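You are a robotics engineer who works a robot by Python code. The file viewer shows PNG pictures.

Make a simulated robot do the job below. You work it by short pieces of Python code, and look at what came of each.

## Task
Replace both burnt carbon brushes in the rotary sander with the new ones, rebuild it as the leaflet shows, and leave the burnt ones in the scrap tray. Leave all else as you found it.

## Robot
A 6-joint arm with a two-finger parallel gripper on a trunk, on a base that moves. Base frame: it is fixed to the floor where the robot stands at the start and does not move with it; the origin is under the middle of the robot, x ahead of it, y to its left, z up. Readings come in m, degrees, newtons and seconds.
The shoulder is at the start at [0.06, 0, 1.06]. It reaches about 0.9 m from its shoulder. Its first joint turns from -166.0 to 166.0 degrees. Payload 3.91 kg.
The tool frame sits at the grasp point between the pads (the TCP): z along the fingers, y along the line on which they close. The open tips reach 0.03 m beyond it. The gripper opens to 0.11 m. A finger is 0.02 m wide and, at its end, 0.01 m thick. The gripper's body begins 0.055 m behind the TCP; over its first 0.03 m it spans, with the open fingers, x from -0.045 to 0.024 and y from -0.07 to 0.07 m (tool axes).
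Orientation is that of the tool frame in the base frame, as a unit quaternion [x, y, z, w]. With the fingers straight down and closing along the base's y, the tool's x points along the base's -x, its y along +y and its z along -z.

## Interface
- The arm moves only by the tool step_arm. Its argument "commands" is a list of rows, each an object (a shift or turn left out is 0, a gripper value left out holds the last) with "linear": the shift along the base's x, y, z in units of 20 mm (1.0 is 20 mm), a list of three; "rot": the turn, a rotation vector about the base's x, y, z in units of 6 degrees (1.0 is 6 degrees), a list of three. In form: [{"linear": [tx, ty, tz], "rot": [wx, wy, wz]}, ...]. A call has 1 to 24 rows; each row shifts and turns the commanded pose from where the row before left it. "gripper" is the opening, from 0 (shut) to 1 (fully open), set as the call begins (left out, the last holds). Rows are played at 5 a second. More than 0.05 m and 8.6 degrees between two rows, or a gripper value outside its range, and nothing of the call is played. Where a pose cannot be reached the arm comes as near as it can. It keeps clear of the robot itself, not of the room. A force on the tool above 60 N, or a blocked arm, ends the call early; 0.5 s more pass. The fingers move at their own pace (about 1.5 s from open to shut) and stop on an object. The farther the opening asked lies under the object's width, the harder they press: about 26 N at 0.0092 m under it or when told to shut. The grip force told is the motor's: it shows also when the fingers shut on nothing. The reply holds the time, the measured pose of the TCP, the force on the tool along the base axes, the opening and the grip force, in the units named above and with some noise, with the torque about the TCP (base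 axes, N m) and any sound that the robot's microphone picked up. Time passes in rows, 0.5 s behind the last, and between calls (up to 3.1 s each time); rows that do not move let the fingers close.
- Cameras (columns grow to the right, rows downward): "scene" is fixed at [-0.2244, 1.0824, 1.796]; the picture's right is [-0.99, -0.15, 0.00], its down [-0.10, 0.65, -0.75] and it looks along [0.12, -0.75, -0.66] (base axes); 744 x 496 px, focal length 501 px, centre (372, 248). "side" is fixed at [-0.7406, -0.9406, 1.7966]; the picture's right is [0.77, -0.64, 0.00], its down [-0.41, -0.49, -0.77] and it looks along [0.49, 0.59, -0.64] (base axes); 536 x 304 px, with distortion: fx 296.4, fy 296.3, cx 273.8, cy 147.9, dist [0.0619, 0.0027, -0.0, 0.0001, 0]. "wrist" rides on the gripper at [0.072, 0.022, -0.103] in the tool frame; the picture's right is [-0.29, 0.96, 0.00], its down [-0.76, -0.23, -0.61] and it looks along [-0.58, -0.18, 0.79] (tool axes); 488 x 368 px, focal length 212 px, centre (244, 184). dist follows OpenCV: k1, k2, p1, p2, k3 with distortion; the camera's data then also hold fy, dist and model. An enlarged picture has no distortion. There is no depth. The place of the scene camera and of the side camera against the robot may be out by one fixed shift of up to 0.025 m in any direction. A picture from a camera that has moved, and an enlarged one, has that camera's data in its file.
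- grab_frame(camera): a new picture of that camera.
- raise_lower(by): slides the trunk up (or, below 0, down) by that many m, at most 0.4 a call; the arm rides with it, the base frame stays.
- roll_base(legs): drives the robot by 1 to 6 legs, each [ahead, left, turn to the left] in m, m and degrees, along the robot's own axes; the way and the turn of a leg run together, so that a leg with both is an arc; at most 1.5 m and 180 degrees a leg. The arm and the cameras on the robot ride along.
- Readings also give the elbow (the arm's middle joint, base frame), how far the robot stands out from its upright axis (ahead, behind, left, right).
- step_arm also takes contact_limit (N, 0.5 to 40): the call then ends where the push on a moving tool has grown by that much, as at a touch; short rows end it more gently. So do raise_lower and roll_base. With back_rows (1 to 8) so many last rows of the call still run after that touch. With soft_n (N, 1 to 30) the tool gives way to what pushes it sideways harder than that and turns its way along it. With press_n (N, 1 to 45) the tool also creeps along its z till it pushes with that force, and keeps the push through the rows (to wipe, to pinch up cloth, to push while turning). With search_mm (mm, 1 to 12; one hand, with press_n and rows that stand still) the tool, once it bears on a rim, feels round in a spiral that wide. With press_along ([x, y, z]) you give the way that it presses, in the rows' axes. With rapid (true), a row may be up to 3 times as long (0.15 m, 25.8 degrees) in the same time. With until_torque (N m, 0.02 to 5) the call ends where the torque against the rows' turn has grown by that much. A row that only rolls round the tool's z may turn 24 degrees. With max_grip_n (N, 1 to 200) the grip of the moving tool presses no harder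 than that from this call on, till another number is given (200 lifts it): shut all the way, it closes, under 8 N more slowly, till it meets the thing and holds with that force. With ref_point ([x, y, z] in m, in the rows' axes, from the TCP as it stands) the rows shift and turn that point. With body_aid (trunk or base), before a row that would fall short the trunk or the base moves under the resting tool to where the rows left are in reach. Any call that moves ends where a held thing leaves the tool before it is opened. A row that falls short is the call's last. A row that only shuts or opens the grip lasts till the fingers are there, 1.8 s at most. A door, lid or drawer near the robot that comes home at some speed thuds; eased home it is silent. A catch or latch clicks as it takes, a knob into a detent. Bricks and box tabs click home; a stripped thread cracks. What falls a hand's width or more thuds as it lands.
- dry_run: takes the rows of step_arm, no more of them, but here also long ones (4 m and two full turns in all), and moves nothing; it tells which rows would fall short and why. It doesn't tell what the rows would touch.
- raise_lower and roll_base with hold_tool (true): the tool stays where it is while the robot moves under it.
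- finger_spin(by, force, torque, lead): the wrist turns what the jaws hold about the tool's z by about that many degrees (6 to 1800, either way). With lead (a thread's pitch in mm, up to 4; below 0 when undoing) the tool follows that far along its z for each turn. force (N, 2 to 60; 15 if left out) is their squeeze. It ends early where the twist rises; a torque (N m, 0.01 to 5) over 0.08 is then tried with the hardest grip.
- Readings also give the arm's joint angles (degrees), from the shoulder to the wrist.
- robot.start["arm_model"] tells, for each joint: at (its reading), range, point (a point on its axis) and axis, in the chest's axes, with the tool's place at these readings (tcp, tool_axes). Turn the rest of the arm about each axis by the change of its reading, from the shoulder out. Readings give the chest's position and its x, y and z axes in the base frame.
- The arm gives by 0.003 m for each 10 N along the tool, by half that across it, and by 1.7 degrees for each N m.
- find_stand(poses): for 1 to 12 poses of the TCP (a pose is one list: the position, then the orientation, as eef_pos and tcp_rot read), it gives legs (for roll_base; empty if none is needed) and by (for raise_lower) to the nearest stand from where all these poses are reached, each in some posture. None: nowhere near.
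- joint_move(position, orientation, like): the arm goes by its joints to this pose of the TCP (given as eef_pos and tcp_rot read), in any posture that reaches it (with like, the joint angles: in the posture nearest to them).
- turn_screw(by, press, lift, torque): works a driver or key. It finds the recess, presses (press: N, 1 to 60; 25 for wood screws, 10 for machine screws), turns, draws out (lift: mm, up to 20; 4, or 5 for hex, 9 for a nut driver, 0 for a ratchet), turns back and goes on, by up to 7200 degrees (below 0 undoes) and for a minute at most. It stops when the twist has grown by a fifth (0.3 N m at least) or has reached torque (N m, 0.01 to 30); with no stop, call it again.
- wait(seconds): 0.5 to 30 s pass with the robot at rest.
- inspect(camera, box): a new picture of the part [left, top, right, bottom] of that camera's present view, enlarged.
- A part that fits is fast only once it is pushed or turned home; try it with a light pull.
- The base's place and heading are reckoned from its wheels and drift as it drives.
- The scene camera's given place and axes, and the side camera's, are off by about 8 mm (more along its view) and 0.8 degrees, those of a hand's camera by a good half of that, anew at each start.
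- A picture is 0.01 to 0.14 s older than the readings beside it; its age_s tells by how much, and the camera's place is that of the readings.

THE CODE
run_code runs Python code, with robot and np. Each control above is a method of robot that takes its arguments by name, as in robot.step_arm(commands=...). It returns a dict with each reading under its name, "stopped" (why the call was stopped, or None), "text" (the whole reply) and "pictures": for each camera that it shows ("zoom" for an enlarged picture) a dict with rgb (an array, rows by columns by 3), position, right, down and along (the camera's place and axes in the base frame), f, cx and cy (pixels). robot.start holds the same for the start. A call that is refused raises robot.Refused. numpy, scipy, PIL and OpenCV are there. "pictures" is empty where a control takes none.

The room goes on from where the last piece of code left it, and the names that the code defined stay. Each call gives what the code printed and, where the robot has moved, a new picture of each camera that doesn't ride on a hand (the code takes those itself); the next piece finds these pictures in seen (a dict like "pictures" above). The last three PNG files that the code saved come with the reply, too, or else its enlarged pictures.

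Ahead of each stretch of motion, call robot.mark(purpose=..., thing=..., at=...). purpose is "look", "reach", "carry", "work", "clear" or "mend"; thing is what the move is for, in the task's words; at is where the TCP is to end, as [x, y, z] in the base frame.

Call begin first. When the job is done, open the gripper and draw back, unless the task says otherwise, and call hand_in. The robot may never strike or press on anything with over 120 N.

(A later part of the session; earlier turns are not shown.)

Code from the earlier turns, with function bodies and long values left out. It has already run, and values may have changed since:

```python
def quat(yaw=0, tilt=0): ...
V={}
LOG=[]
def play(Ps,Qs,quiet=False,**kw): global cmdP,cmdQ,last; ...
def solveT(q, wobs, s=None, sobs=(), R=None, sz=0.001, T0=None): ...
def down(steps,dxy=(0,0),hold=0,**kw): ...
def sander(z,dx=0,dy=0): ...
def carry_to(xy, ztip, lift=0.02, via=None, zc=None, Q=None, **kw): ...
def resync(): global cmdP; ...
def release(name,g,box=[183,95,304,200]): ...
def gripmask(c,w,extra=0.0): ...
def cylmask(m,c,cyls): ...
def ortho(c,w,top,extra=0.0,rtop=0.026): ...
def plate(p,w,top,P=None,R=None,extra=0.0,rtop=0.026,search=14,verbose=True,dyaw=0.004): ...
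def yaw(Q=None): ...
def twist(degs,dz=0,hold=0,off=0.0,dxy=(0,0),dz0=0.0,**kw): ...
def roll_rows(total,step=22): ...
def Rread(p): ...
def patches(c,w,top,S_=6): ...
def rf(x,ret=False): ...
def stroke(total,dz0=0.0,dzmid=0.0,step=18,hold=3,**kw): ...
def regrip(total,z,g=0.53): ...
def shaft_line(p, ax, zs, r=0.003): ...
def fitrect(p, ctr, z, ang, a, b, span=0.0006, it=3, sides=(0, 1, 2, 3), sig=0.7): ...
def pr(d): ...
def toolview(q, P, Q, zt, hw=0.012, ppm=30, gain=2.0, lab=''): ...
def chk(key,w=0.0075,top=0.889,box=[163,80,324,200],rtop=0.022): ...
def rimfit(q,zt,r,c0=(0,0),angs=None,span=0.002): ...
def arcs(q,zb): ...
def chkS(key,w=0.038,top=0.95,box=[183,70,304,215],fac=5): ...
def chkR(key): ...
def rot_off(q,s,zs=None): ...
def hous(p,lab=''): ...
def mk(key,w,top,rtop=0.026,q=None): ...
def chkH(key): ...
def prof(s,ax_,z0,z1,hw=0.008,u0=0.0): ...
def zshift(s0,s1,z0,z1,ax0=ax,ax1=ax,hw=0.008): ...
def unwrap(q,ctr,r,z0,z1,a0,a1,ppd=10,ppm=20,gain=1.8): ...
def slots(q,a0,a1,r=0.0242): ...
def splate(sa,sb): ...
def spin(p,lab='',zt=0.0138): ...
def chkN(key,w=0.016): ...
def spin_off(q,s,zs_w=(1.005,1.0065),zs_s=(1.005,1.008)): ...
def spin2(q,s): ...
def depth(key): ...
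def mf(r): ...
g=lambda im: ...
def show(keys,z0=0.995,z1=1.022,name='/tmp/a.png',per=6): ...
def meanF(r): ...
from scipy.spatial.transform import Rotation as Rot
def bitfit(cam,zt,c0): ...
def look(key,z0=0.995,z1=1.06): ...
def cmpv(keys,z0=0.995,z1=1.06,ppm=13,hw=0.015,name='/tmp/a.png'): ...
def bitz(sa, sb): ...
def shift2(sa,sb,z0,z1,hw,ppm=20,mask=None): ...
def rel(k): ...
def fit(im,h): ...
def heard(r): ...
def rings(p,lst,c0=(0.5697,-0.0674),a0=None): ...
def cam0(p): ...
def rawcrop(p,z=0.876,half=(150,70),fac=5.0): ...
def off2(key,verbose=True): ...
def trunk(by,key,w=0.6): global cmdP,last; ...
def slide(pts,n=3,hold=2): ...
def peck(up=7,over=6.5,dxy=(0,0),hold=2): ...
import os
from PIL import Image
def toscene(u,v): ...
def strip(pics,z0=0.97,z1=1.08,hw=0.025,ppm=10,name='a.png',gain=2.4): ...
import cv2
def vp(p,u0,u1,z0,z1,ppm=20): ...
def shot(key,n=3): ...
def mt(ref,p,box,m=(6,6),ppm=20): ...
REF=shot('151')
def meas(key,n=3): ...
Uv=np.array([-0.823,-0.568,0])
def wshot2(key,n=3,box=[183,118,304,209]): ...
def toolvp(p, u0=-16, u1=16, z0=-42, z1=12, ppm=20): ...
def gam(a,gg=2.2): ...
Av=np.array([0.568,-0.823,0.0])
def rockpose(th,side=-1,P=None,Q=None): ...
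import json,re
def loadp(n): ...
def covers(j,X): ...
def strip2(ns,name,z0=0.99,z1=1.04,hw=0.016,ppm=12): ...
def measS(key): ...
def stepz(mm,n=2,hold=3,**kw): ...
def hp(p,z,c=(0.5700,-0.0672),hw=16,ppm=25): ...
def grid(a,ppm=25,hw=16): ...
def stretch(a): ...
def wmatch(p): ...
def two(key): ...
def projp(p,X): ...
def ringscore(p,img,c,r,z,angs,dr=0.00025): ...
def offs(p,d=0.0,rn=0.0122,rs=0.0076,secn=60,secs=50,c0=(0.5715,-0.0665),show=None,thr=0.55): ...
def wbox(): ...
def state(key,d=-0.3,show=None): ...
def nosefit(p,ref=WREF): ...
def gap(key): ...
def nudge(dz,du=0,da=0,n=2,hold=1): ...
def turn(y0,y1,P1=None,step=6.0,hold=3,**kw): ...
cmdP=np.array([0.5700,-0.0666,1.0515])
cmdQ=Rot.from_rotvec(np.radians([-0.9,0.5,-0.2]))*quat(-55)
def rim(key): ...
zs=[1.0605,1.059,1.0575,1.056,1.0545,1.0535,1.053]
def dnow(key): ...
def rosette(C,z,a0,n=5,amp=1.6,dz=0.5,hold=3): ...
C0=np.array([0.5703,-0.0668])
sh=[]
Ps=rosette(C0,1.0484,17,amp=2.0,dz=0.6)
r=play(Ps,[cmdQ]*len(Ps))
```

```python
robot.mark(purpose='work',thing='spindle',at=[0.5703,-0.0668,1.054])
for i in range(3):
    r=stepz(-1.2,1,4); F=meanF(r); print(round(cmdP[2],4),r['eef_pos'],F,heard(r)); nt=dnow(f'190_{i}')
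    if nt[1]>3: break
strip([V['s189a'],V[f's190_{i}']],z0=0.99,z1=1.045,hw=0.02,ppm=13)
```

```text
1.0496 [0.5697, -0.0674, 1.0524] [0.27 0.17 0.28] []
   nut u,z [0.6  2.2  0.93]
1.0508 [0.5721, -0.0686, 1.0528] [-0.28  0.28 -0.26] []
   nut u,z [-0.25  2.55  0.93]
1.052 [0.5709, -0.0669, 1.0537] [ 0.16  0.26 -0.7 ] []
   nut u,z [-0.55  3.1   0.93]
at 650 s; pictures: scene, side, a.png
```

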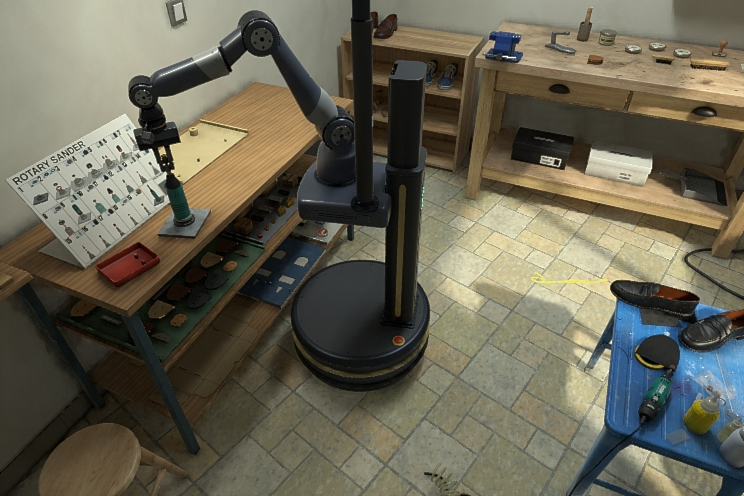

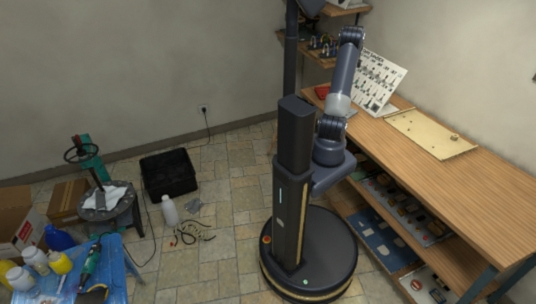

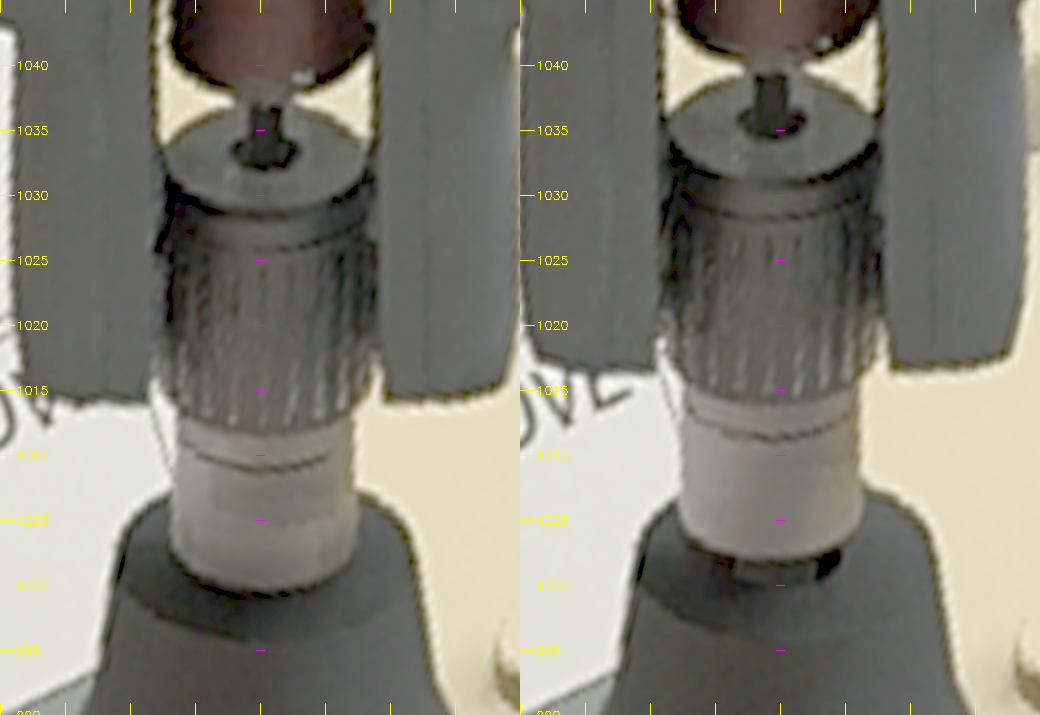

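```python
robot.mark(purpose='work',thing='spindle',at=[0.5740,-0.0642,1.051])
QB=quat(-55)
def cock(th,z,side=-1,C=C0):
    P=np.r_[C,z]; piv=P-np.array([0,0,0.044])
    axis=np.cross([0,0,1.0],side*Uv); Rr=Rot.from_rotvec(axis/np.linalg.norm(axis)*np.radians(th))
    return piv+Rr.apply(P-piv), Rr*QB
def go(seq,**kw): return play([cock(t,z)[0] for t,z in seq],[cock(t,z)[1] for t,z in seq],quiet=True,**kw)
def rep(r,key):
    s=shot(key,2); sp=mt(V['s188a'],s,(-6,6,997,1011),(4,5)); F=meanF(r)
    print(key,'F',F,'side',round(F@Uv,2),'M',round(np.array(r['ft_torque'])@Av,3),'bottom u,z',sp.round(2),heard(r)); return F,sp
r=go([(1.5,1.052),(3,1.052),(4.5,1.052),(6,1.052)]+[(6,1.052)]*3); rep(r,'191_0')
for i,z in enumerate((1.0505,1.0493,1.0481,1.0469)):
    r=go([(6,z+0.0005),(6,z)]+[(6,z)]*3); F,sp=rep(r,f'191_{i+1}')
    if heard(r) or F[2]>12: break
strip([V['s191_0'],V['s191_2'],V[f's191_{i+1}']],z0=0.99,z1=1.045,hw=0.02,ppm=13)
```

```text
191_0 F [-0.59 -0.39 -0.57] side 0.71 M 0.003 bottom u,z [-1.    1.7   0.91] []
191_1 F [-0.24 -0.58  0.39] side 0.53 M -0.033 bottom u,z [-0.8   1.15  0.94] []
191_2 F [ 0.13 -0.03  2.23] side -0.09 M -0.033 bottom u,z [-0.7   0.8   0.95] []
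191_3 F [0.01 0.15 2.58] side -0.09 M 0.025 bottom u,z [-0.35 -0.1   0.96] []
191_4 F [0.03 0.22 4.87] side -0.15 M -0.027 bottom u,z [-0.35 -0.15  0.96] []
at 656 s; pictures: scene, side, a.png
```

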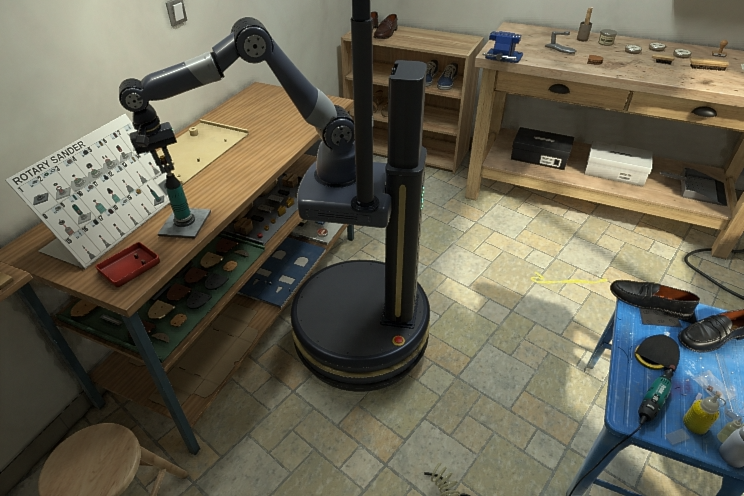

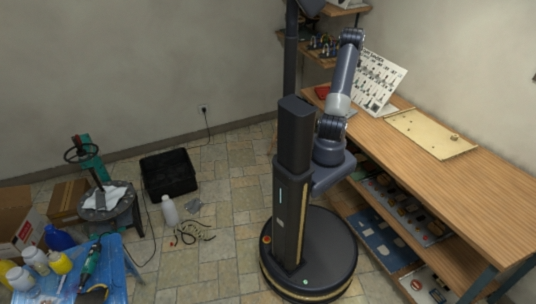

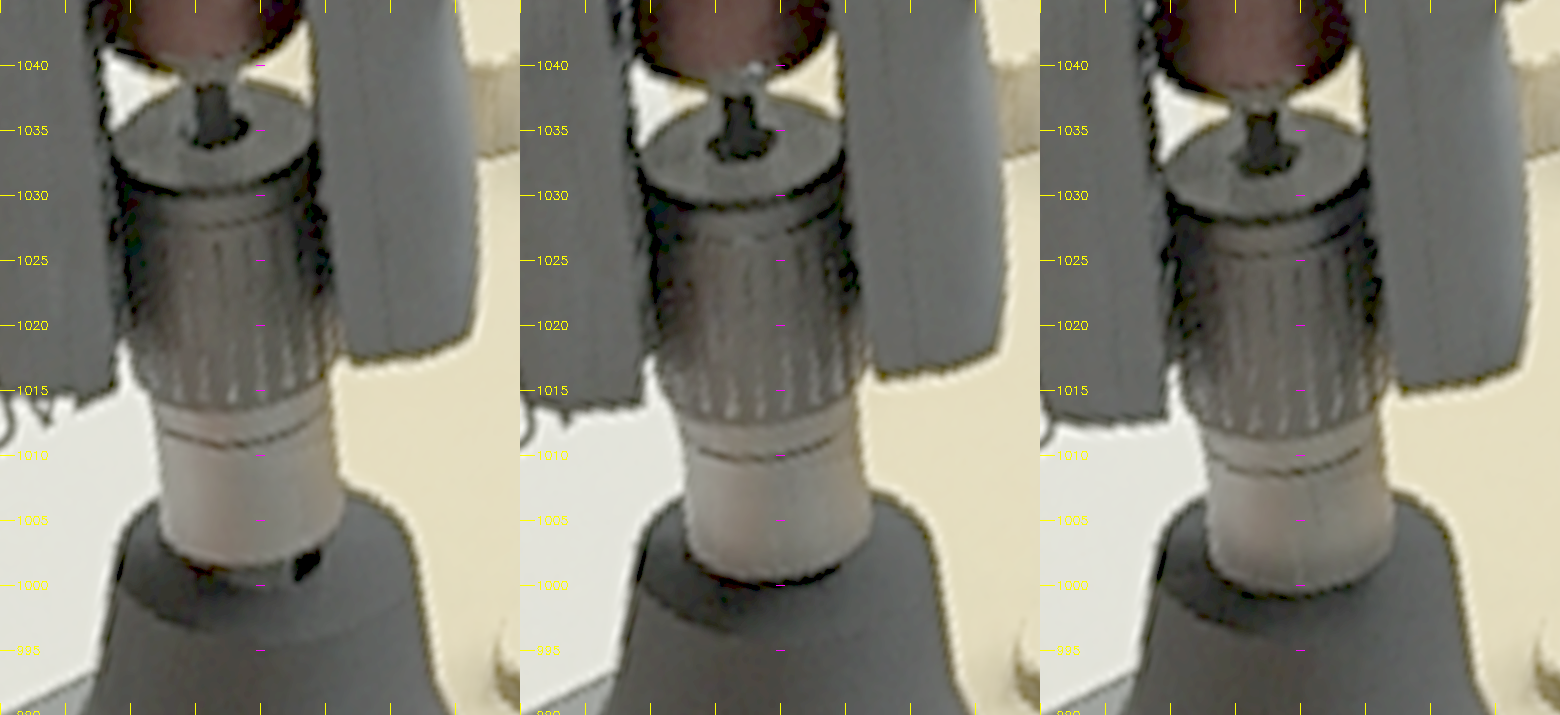

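```python
robot.mark(purpose='work',thing='spindle',at=[0.5770,-0.0622,1.050])
th=6.0; keys=[]
for t2 in (7.5,9.0,10.5):
    r=go([(th+(t2-th)*s_,1.0448) for s_ in (0.25,0.5,0.75,1,1,1,1)]); th=t2; k=f'192_{t2}'; F,sp=rep(r,k); keys.append('s'+k); print('  ',r['width'],r['ft_torque'],r['tcp_rot'])
    if heard(r) or abs(F@Uv)>5 or abs(np.array(r['ft_torque'])@Av)>0.25: break
strip([V[k] for k in keys],z0=0.99,z1=1.045,hw=0.02,ppm=13)
```

```text
192_7.5 F [0.27 0.21 7.98] side -0.34 M -0.02 bottom u,z [-0.25 -0.45  0.95] []
   0.0158 [-0.02, 0.01, 0.03] [0.463, 0.884, -0.053, -0.031]
192_9.0 F [-0.24 -0.92  8.63] side 0.72 M -0.087 bottom u,z [-0.9  -0.8   0.93] []
   0.0158 [-0.08, 0.05, -0.02] [0.461, 0.884, -0.068, -0.038]
192_10.5 F [-0.04 -0.04  8.39] side 0.06 M -0.022 bottom u,z [-0.95 -0.2   0.93] []
   0.0158 [-0.01, 0.02, 0.0] [0.46, 0.884, -0.077, -0.046]
at 660 s; pictures: scene, side, a.png
```

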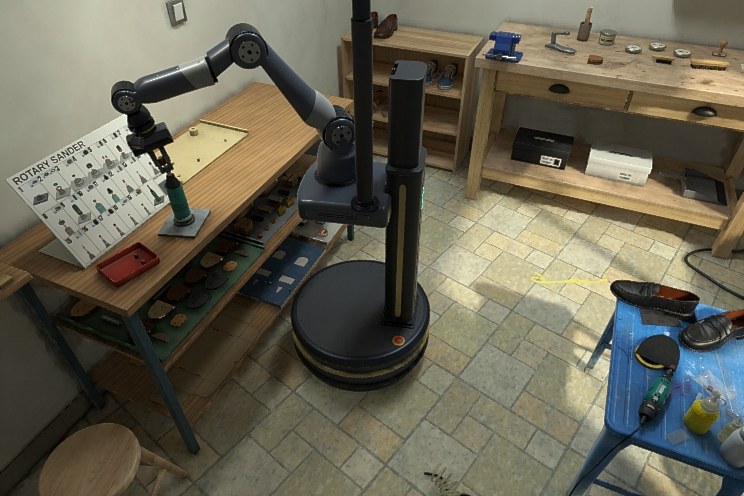

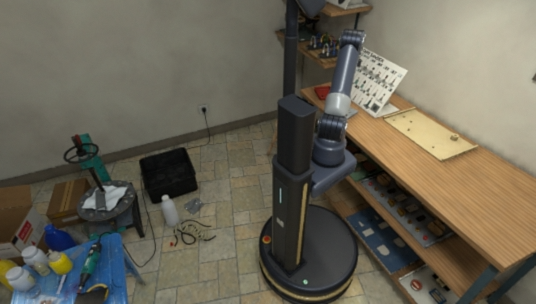

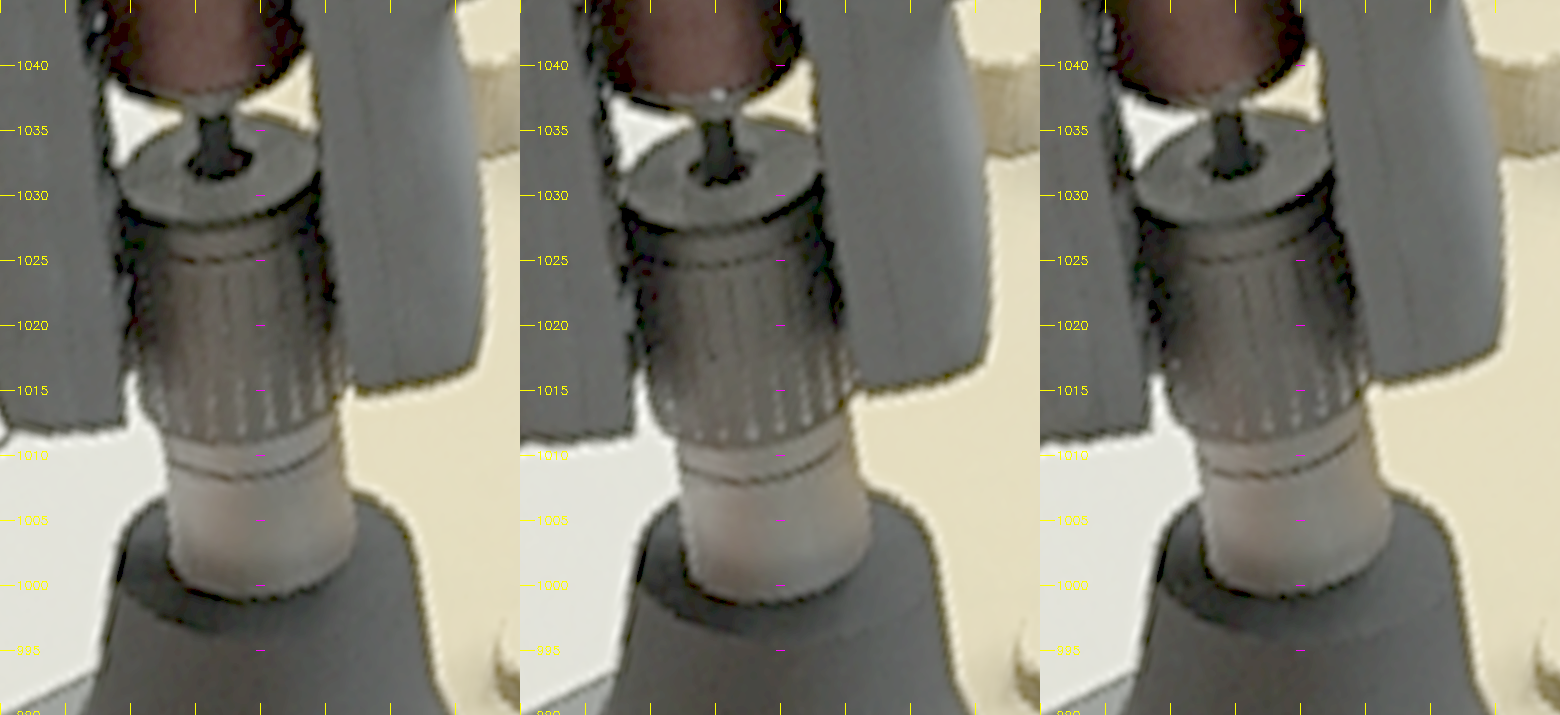

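```python
robot.mark(purpose='work',thing='spindle',at=[0.5785,-0.0611,1.050])
r=go([(10.5,1.048),(11,1.051),(12,1.0525),(13,1.0525)]+[(13,1.0525)]*3); rep(r,'193_0'); keys=['s193_0']
for i,z in enumerate((1.0507,1.0492,1.0472,1.0445)):
    r=go([(13,z+0.0007),(13,z)]+[(13,z)]*3); F,sp=rep(r,f'193_{i+1}'); keys.append(f's193_{i+1}')
    if heard(r) or F[2]>12 or abs(F@Uv)>5 or abs(np.array(r['ft_torque'])@Av)>0.25: break
strip([V[k] for k in (keys[0],keys[len(keys)//2],keys[-1])],z0=0.99,z1=1.045,hw=0.02,ppm=13)
```

```text
193_0 F [ 0.2   0.17 -0.52] side -0.26 M 0.011 bottom u,z [-1.2   2.45  0.86] []
193_1 F [-0.72 -0.47  0.35] side 0.86 M -0.014 bottom u,z [-1.9   1.6   0.88] []
193_2 F [-0.58 -0.18  3.48] side 0.58 M -0.045 bottom u,z [-1.55  1.    0.9 ] []
193_3 F [-0.01 -0.12  5.28] side 0.08 M -0.031 bottom u,z [-1.55  0.55  0.91] []
193_4 F [-0.21 -0.43  9.28] side 0.42 M -0.031 bottom u,z [-1.4  -0.35  0.91] []
at 666 s; pictures: scene, side, a.png
```

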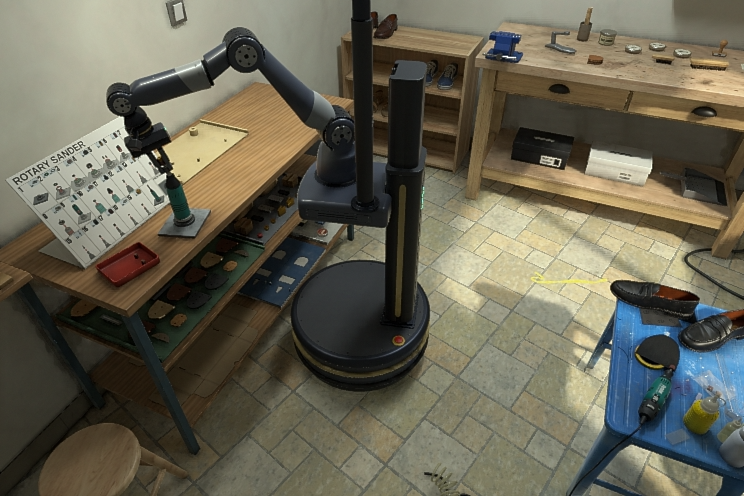

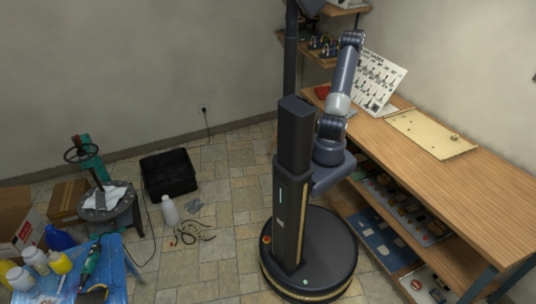

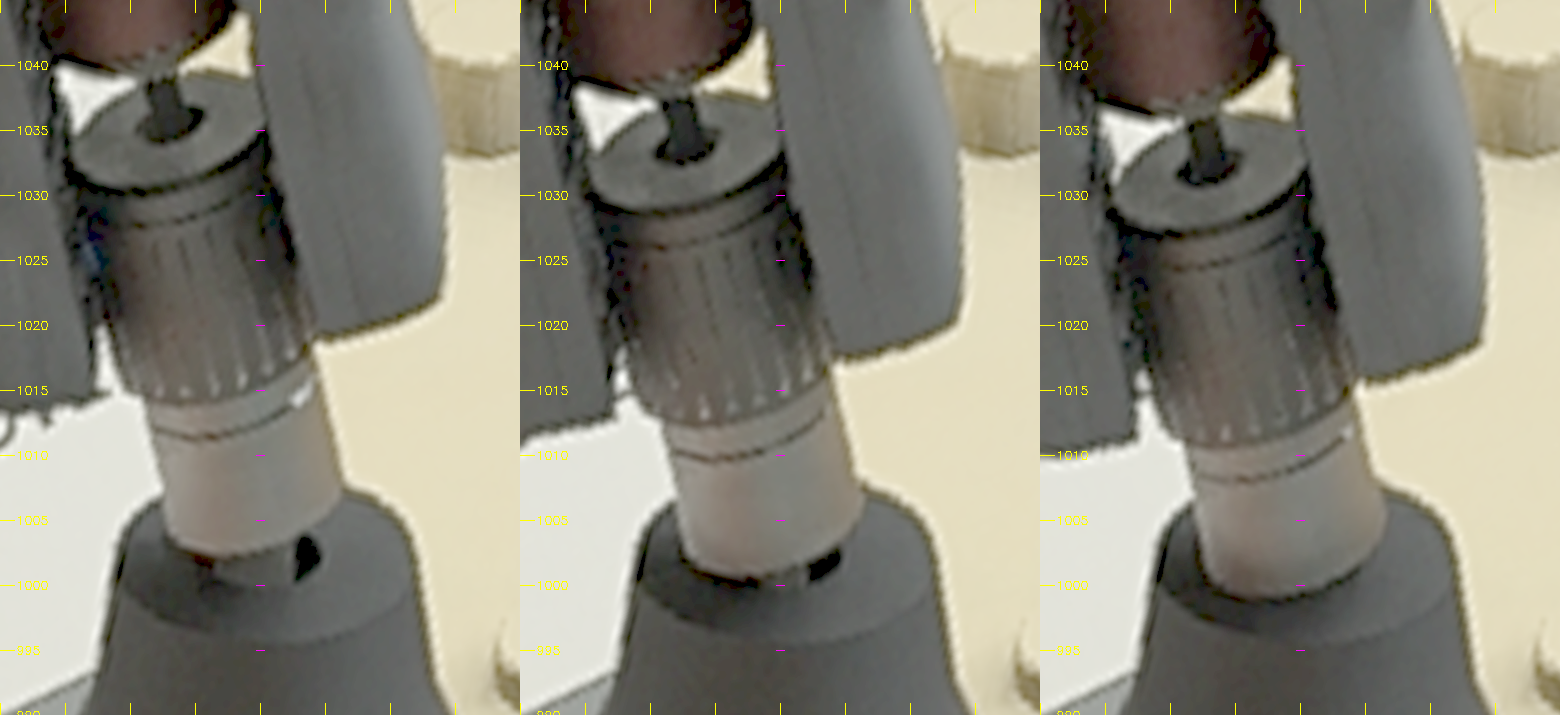

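```python
fs=sorted([f for f in os.listdir('pics') if f.endswith('.json')],key=lambda f:int(f.split('_')[0]))
cand={}
for f in fs:
    n=int(f.split('_')[0])
    if not(486<n<510 or 530<n<565 or 2530<n<2572 or 3110<n<3180) or 'zoom' not in f: continue
    j=json.load(open('pics/'+f))
    if j['position'][1]>1 or j['position'][0]<0: continue
    p={k:(np.array(v) if isinstance(v,list) else v) for k,v in j.items()}; x,y=projp(p,np.array([0.570,-0.067,1.004]))
    if 70<x<418 and 70<y<298: print(n,round(j['f']),np.round(j['position'],4),round(x),round(y))
```

```text
494 849 [ 0.4988 -0.047   1.1723] 169 286
506 1278 [ 0.4988 -0.047   1.1723] 255 166
507 1278 [ 0.4988 -0.047   1.1723] 255 166
550 849 [ 0.4983 -0.0476  1.1016] 179 245
560 1067 [ 0.4983 -0.0476  1.1016] 326 218
561 1067 [ 0.4983 -0.0476  1.1016] 211 218
2547 849 [ 0.4991 -0.0449  1.1677] 242 294
2563 1278 [ 0.4991 -0.0449  1.1677] 305 208
2564 1278 [ 0.4991 -0.0449  1.1677] 184 208
3168 1278 [ 0.497  -0.0462  1.1658] 316 222
3169 1278 [ 0.497  -0.0462  1.1658] 196 222
at 666 s; pictures: none, as the robot has not moved
```

```python
def hpxy(p,z,c=(0.5715,-0.0665),hw=14,ppm=25):
    us=np.arange(-hw*ppm,hw*ppm)/ppm/1000
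    uu,vv=np.meshgrid(us,-us); X=np.stack([c[0]+vv*-1,c[1]+uu,z+0*uu],-1)   # up = -x (toward the camera), right = +y
    x,y=projp(p,X); return cv2.remap(p['rgb'].astype(np.float32),x.astype(np.float32),y.astype(np.float32),cv2.INTER_CUBIC)
ims=[]
for n in (506,560,2564,3169):
    a=np.ascontiguousarray(gam(hpxy(loadp(f'{n}_zoom'),1.0022),1.8)); cv2.putText(a,str(n),(300,50),0,0.8,(255,0,0),2); ims.append(grid(a,25,14))
Image.fromarray(np.hstack(ims[:2])).save('a.png'); Image.fromarray(np.hstack(ims[2:])).save('b.png')
strip2([511,563,2568,3173],'c.png',z0=0.995,z1=1.018,hw=0.009,ppm=26)
```

```text
at 666 s; pictures: a.png, b.png, c.png
```

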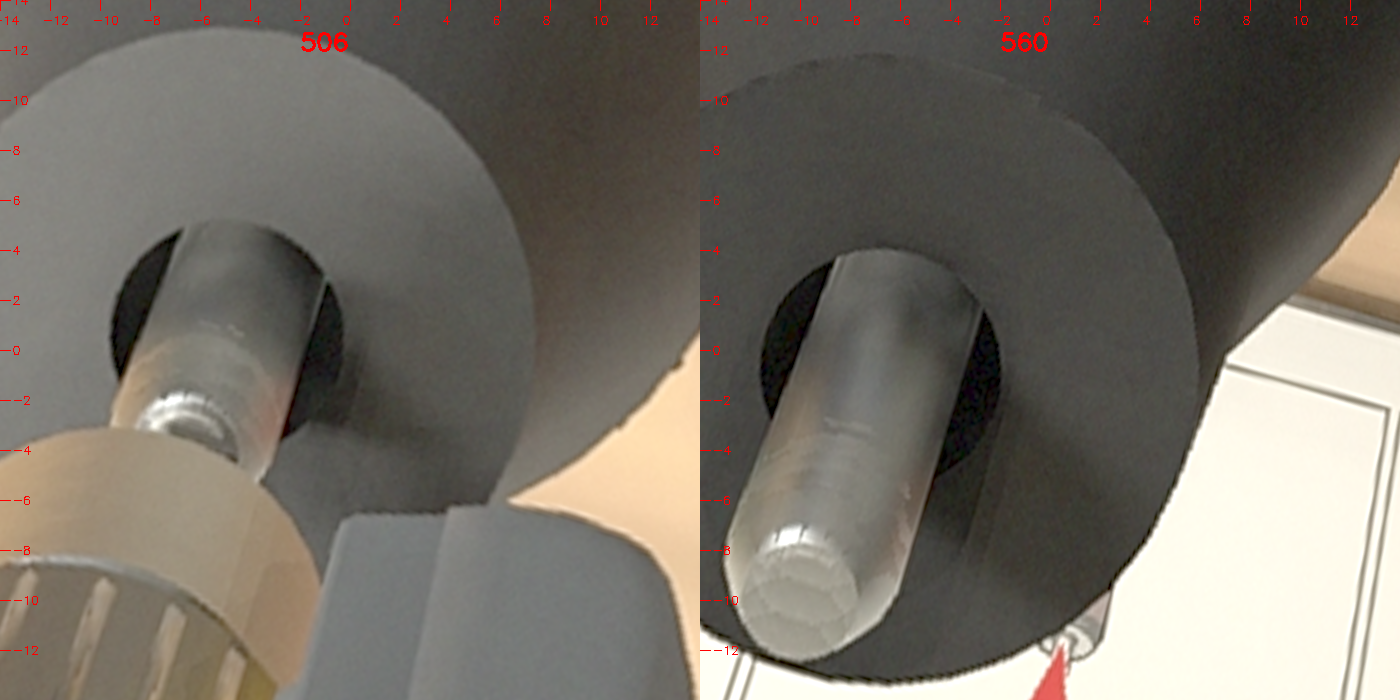

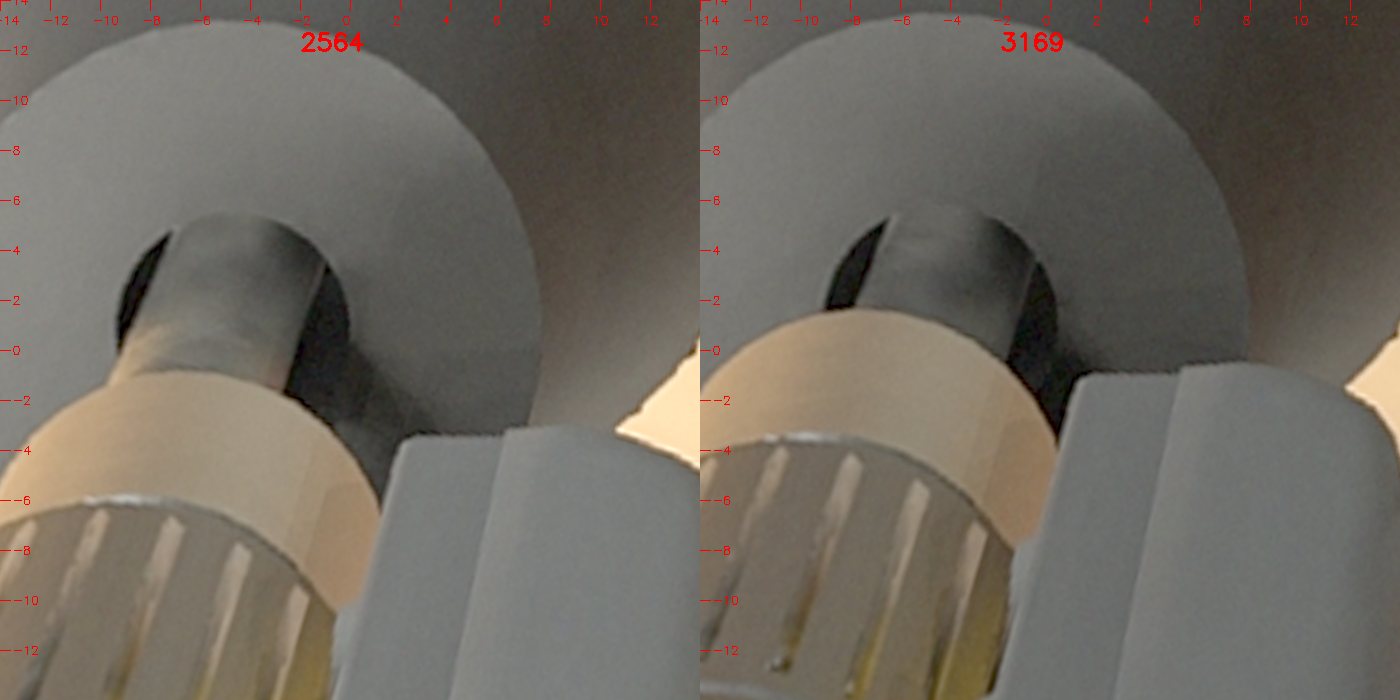

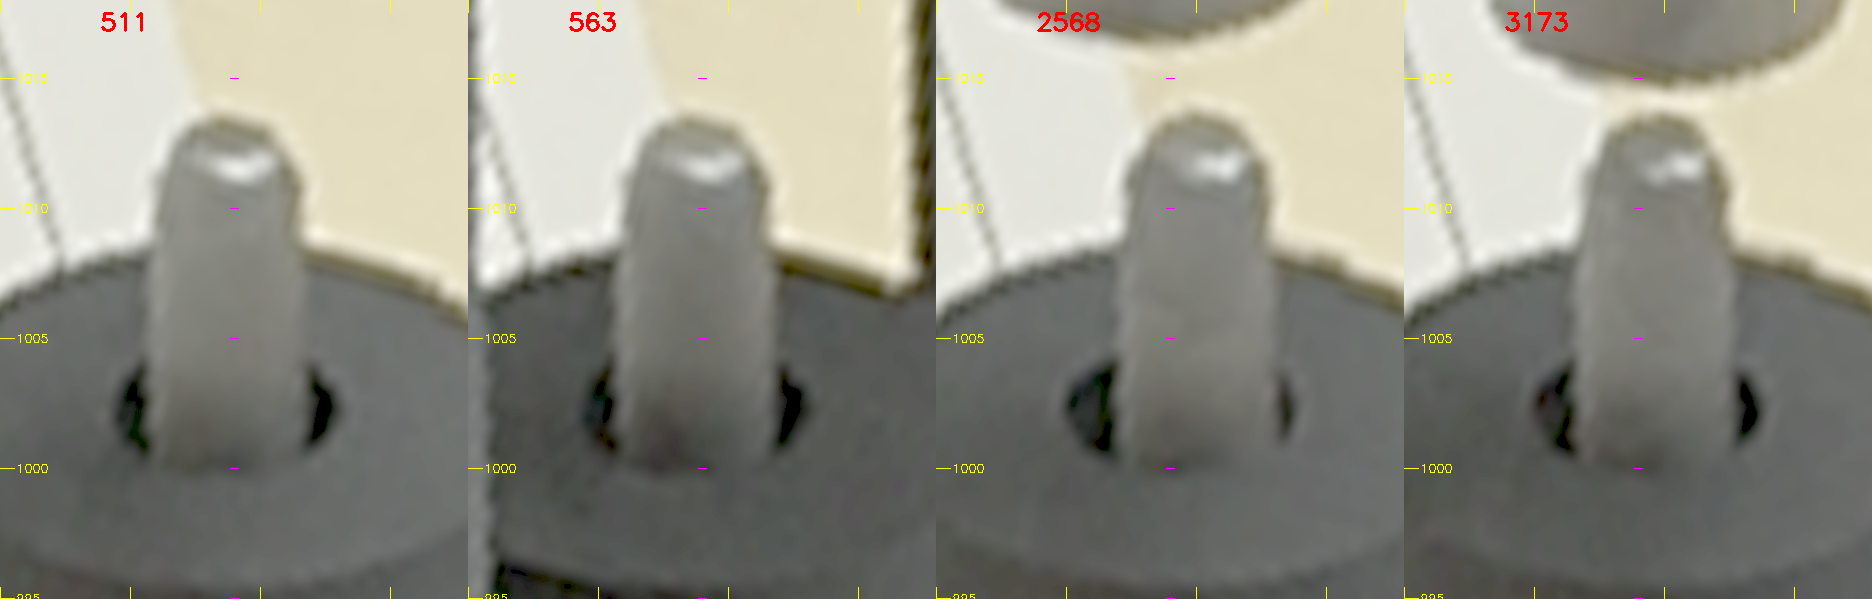

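```python
robot.mark(purpose='work',thing='spindle',at=[0.5703,-0.0668,1.052])
r=go([(12,1.048),(10,1.051),(7,1.0525),(4,1.0525),(1.5,1.0525),(0,1.0525),(0,1.0525),(0,1.0525),(0,1.0525)]); rep(r,'194_0')
def helix(y0,dy,n=24,zc=1.0495,amp=4.2,C=C0):
    pat=[0,-1,0,1]
    Ps=[np.r_[C,zc+amp*pat[i%4]/1000] for i in range(n)]; Qs=[quat(y0+dy*(i+1)) for i in range(n)]
    return play(Ps,Qs)
YW=-55
for k in range(2):
    r=helix(YW,5.1); YW+=5.1*24; h=heard(r); print(YW,h)
    if h: break
s=shot('194'); strip([V['s194_0'],s],z0=0.99,z1=1.045,hw=0.02,ppm=13)
```

```text
194_0 F [-0.22 -0.12 -0.35] side 0.25 M 0.033 bottom u,z [0.4  3.1  0.93] []
t=673.4 eef=[0.5694, -0.0668, 1.0561] cam=[ 0.5692 -0.0672  1.0548] cmd=[ 0.5703 -0.0668  1.0537] rotErr=[-0.19  0.24 -0.29] F=[0.4, 0.0, -1.6] M=[0.04, -0.02, -0.03] w=0.0158 g=25.4 stop=None joints allow a turn about the tool's z of: [210.0, -130.0]
67.39999999999999 []
t=678.6 eef=[0.5701, -0.0666, 1.0552] cam=[ 0.5705 -0.0674  1.0548] cmd=[ 0.5703 -0.0668  1.0537] rotErr=[-0.22  0.01  0.2 ] F=[0.2, 0.3, -0.5] M=[0.0, 0.02, 0.02] w=0.0158 g=26.1 stop=None joints allow a turn about the tool's z of: [330.0, -10.0]
189.79999999999998 []
at 679 s; pictures: scene, side, a.png
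```

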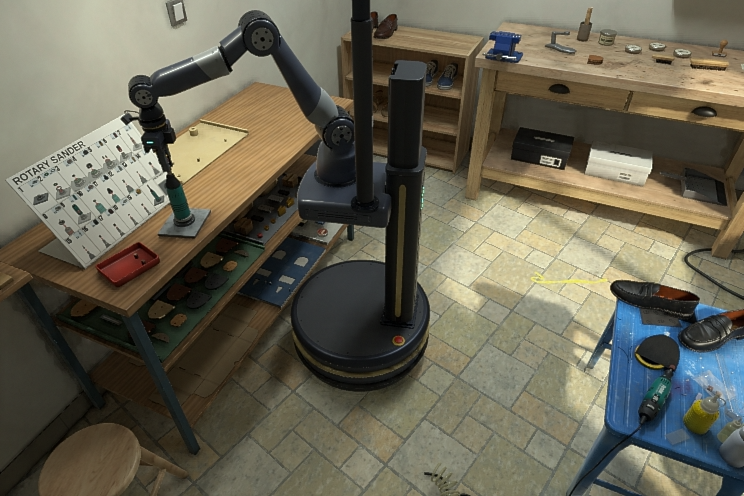

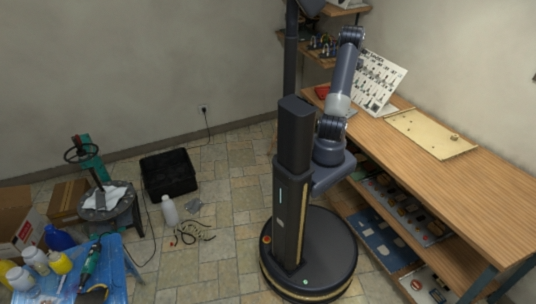

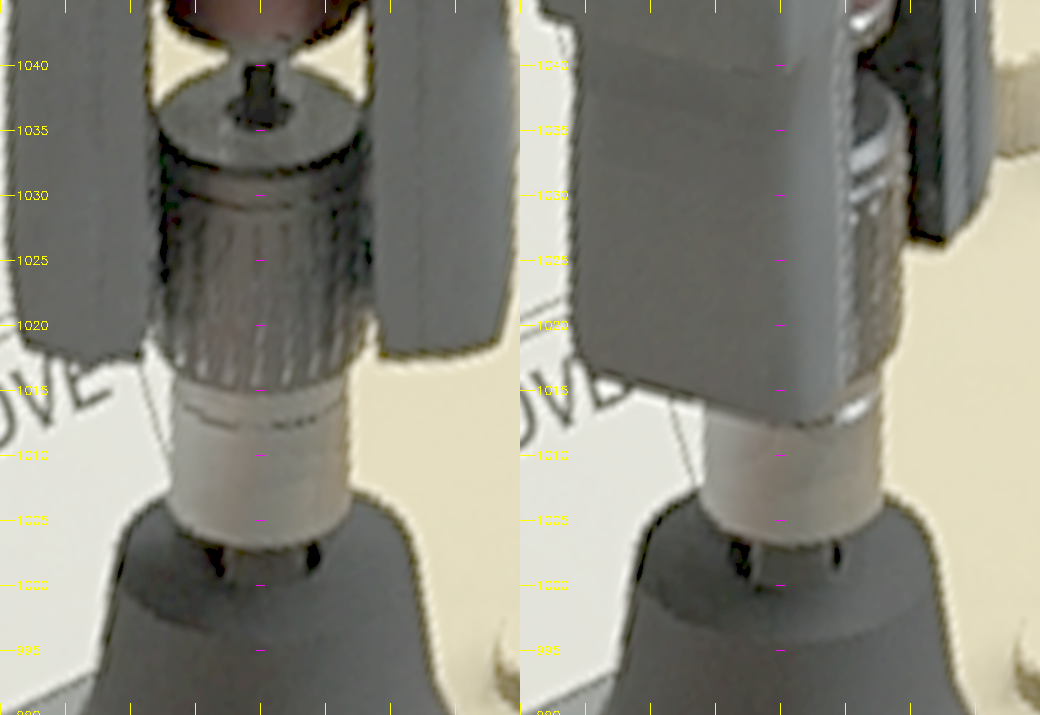

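```python
import os, inspect as _insp
from PIL import Image
print(type(LOG), len(LOG))
for i,l in enumerate(LOG[:5]): print(i,str(l)[:300])
lf=V['leaf']
print(type(lf), lf.keys() if isinstance(lf,dict) else getattr(lf,'shape',None))
im=lf['rgb'] if isinstance(lf,dict) else lf
print(im.shape)
Image.fromarray(im).resize((im.shape[1]*2,im.shape[0]*2),Image.LANCZOS).save('a.png')
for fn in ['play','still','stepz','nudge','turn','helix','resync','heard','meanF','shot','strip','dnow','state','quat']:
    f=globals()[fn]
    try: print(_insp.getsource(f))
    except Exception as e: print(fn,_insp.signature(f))
```

```text
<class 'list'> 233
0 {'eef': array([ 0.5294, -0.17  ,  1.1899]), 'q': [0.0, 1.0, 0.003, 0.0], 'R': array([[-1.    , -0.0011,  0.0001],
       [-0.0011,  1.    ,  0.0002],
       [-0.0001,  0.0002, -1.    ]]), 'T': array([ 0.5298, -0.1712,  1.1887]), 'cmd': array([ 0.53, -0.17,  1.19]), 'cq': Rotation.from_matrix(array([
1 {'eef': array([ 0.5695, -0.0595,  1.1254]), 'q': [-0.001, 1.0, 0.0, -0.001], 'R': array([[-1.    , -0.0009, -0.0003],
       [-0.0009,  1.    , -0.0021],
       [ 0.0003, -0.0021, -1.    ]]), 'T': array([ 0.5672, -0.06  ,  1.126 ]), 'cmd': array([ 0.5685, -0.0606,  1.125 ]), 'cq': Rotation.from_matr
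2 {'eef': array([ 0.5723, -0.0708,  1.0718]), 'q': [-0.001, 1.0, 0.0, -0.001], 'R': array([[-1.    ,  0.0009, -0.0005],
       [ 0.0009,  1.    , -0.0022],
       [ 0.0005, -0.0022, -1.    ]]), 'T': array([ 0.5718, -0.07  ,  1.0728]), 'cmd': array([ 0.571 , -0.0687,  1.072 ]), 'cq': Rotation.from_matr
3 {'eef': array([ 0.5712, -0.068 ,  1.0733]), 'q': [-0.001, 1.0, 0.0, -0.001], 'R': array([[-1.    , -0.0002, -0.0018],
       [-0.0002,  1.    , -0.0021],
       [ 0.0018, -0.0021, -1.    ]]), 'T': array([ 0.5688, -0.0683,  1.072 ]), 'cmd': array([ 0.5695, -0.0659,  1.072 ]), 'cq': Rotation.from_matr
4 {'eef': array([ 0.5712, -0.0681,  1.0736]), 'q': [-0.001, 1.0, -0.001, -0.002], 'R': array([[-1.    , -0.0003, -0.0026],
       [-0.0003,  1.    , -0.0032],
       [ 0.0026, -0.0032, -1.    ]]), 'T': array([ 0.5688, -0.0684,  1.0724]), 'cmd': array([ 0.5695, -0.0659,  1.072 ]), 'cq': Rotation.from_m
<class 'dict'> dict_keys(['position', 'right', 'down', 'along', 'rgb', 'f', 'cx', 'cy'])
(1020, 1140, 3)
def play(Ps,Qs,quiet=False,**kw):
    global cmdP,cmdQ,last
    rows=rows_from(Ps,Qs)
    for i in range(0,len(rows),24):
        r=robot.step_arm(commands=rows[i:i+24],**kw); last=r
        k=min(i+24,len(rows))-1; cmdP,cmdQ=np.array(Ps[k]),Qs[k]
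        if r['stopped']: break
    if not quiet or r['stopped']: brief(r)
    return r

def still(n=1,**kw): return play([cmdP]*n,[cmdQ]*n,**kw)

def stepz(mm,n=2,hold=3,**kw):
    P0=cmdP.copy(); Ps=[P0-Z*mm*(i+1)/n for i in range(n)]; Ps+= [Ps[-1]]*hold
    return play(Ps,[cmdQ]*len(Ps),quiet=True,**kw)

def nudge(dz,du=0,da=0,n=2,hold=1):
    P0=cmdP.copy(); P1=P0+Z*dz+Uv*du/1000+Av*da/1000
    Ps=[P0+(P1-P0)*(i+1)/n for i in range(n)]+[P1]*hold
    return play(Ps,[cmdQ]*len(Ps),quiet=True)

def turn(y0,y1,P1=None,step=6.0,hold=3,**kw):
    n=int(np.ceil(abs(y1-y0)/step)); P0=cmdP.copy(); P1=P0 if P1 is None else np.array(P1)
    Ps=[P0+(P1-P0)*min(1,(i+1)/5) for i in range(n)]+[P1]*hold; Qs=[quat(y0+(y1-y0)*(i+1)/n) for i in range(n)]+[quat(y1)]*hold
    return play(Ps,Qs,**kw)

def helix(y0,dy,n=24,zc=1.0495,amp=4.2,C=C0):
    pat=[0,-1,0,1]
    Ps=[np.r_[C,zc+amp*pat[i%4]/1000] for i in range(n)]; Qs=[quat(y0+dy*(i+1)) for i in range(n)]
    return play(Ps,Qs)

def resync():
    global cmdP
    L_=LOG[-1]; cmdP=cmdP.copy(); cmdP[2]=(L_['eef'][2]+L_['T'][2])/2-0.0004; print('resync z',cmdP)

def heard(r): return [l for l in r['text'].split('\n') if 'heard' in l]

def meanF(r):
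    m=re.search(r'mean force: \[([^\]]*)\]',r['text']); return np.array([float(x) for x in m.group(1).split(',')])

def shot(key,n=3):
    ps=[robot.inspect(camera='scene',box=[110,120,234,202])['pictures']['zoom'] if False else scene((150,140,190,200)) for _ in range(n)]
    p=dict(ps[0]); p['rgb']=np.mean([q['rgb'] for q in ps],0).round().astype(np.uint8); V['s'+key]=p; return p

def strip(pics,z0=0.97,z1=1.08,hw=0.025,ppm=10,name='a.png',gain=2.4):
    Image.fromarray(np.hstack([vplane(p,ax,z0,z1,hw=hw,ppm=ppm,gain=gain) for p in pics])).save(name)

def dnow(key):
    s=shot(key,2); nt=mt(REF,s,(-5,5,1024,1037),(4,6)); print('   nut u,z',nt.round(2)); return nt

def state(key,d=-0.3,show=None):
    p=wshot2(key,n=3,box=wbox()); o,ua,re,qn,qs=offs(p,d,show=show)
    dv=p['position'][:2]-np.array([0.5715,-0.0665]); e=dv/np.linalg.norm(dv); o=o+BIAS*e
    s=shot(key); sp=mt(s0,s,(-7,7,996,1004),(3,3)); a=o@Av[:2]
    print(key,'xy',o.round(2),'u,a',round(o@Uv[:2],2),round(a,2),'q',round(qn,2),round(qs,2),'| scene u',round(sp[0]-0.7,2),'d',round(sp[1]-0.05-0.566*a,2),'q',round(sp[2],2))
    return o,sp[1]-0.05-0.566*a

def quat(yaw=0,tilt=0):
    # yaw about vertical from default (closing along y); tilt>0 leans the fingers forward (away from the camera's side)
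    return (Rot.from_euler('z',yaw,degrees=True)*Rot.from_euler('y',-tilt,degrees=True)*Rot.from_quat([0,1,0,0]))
at 679 s; pictures: none, as the robot has not moved
```

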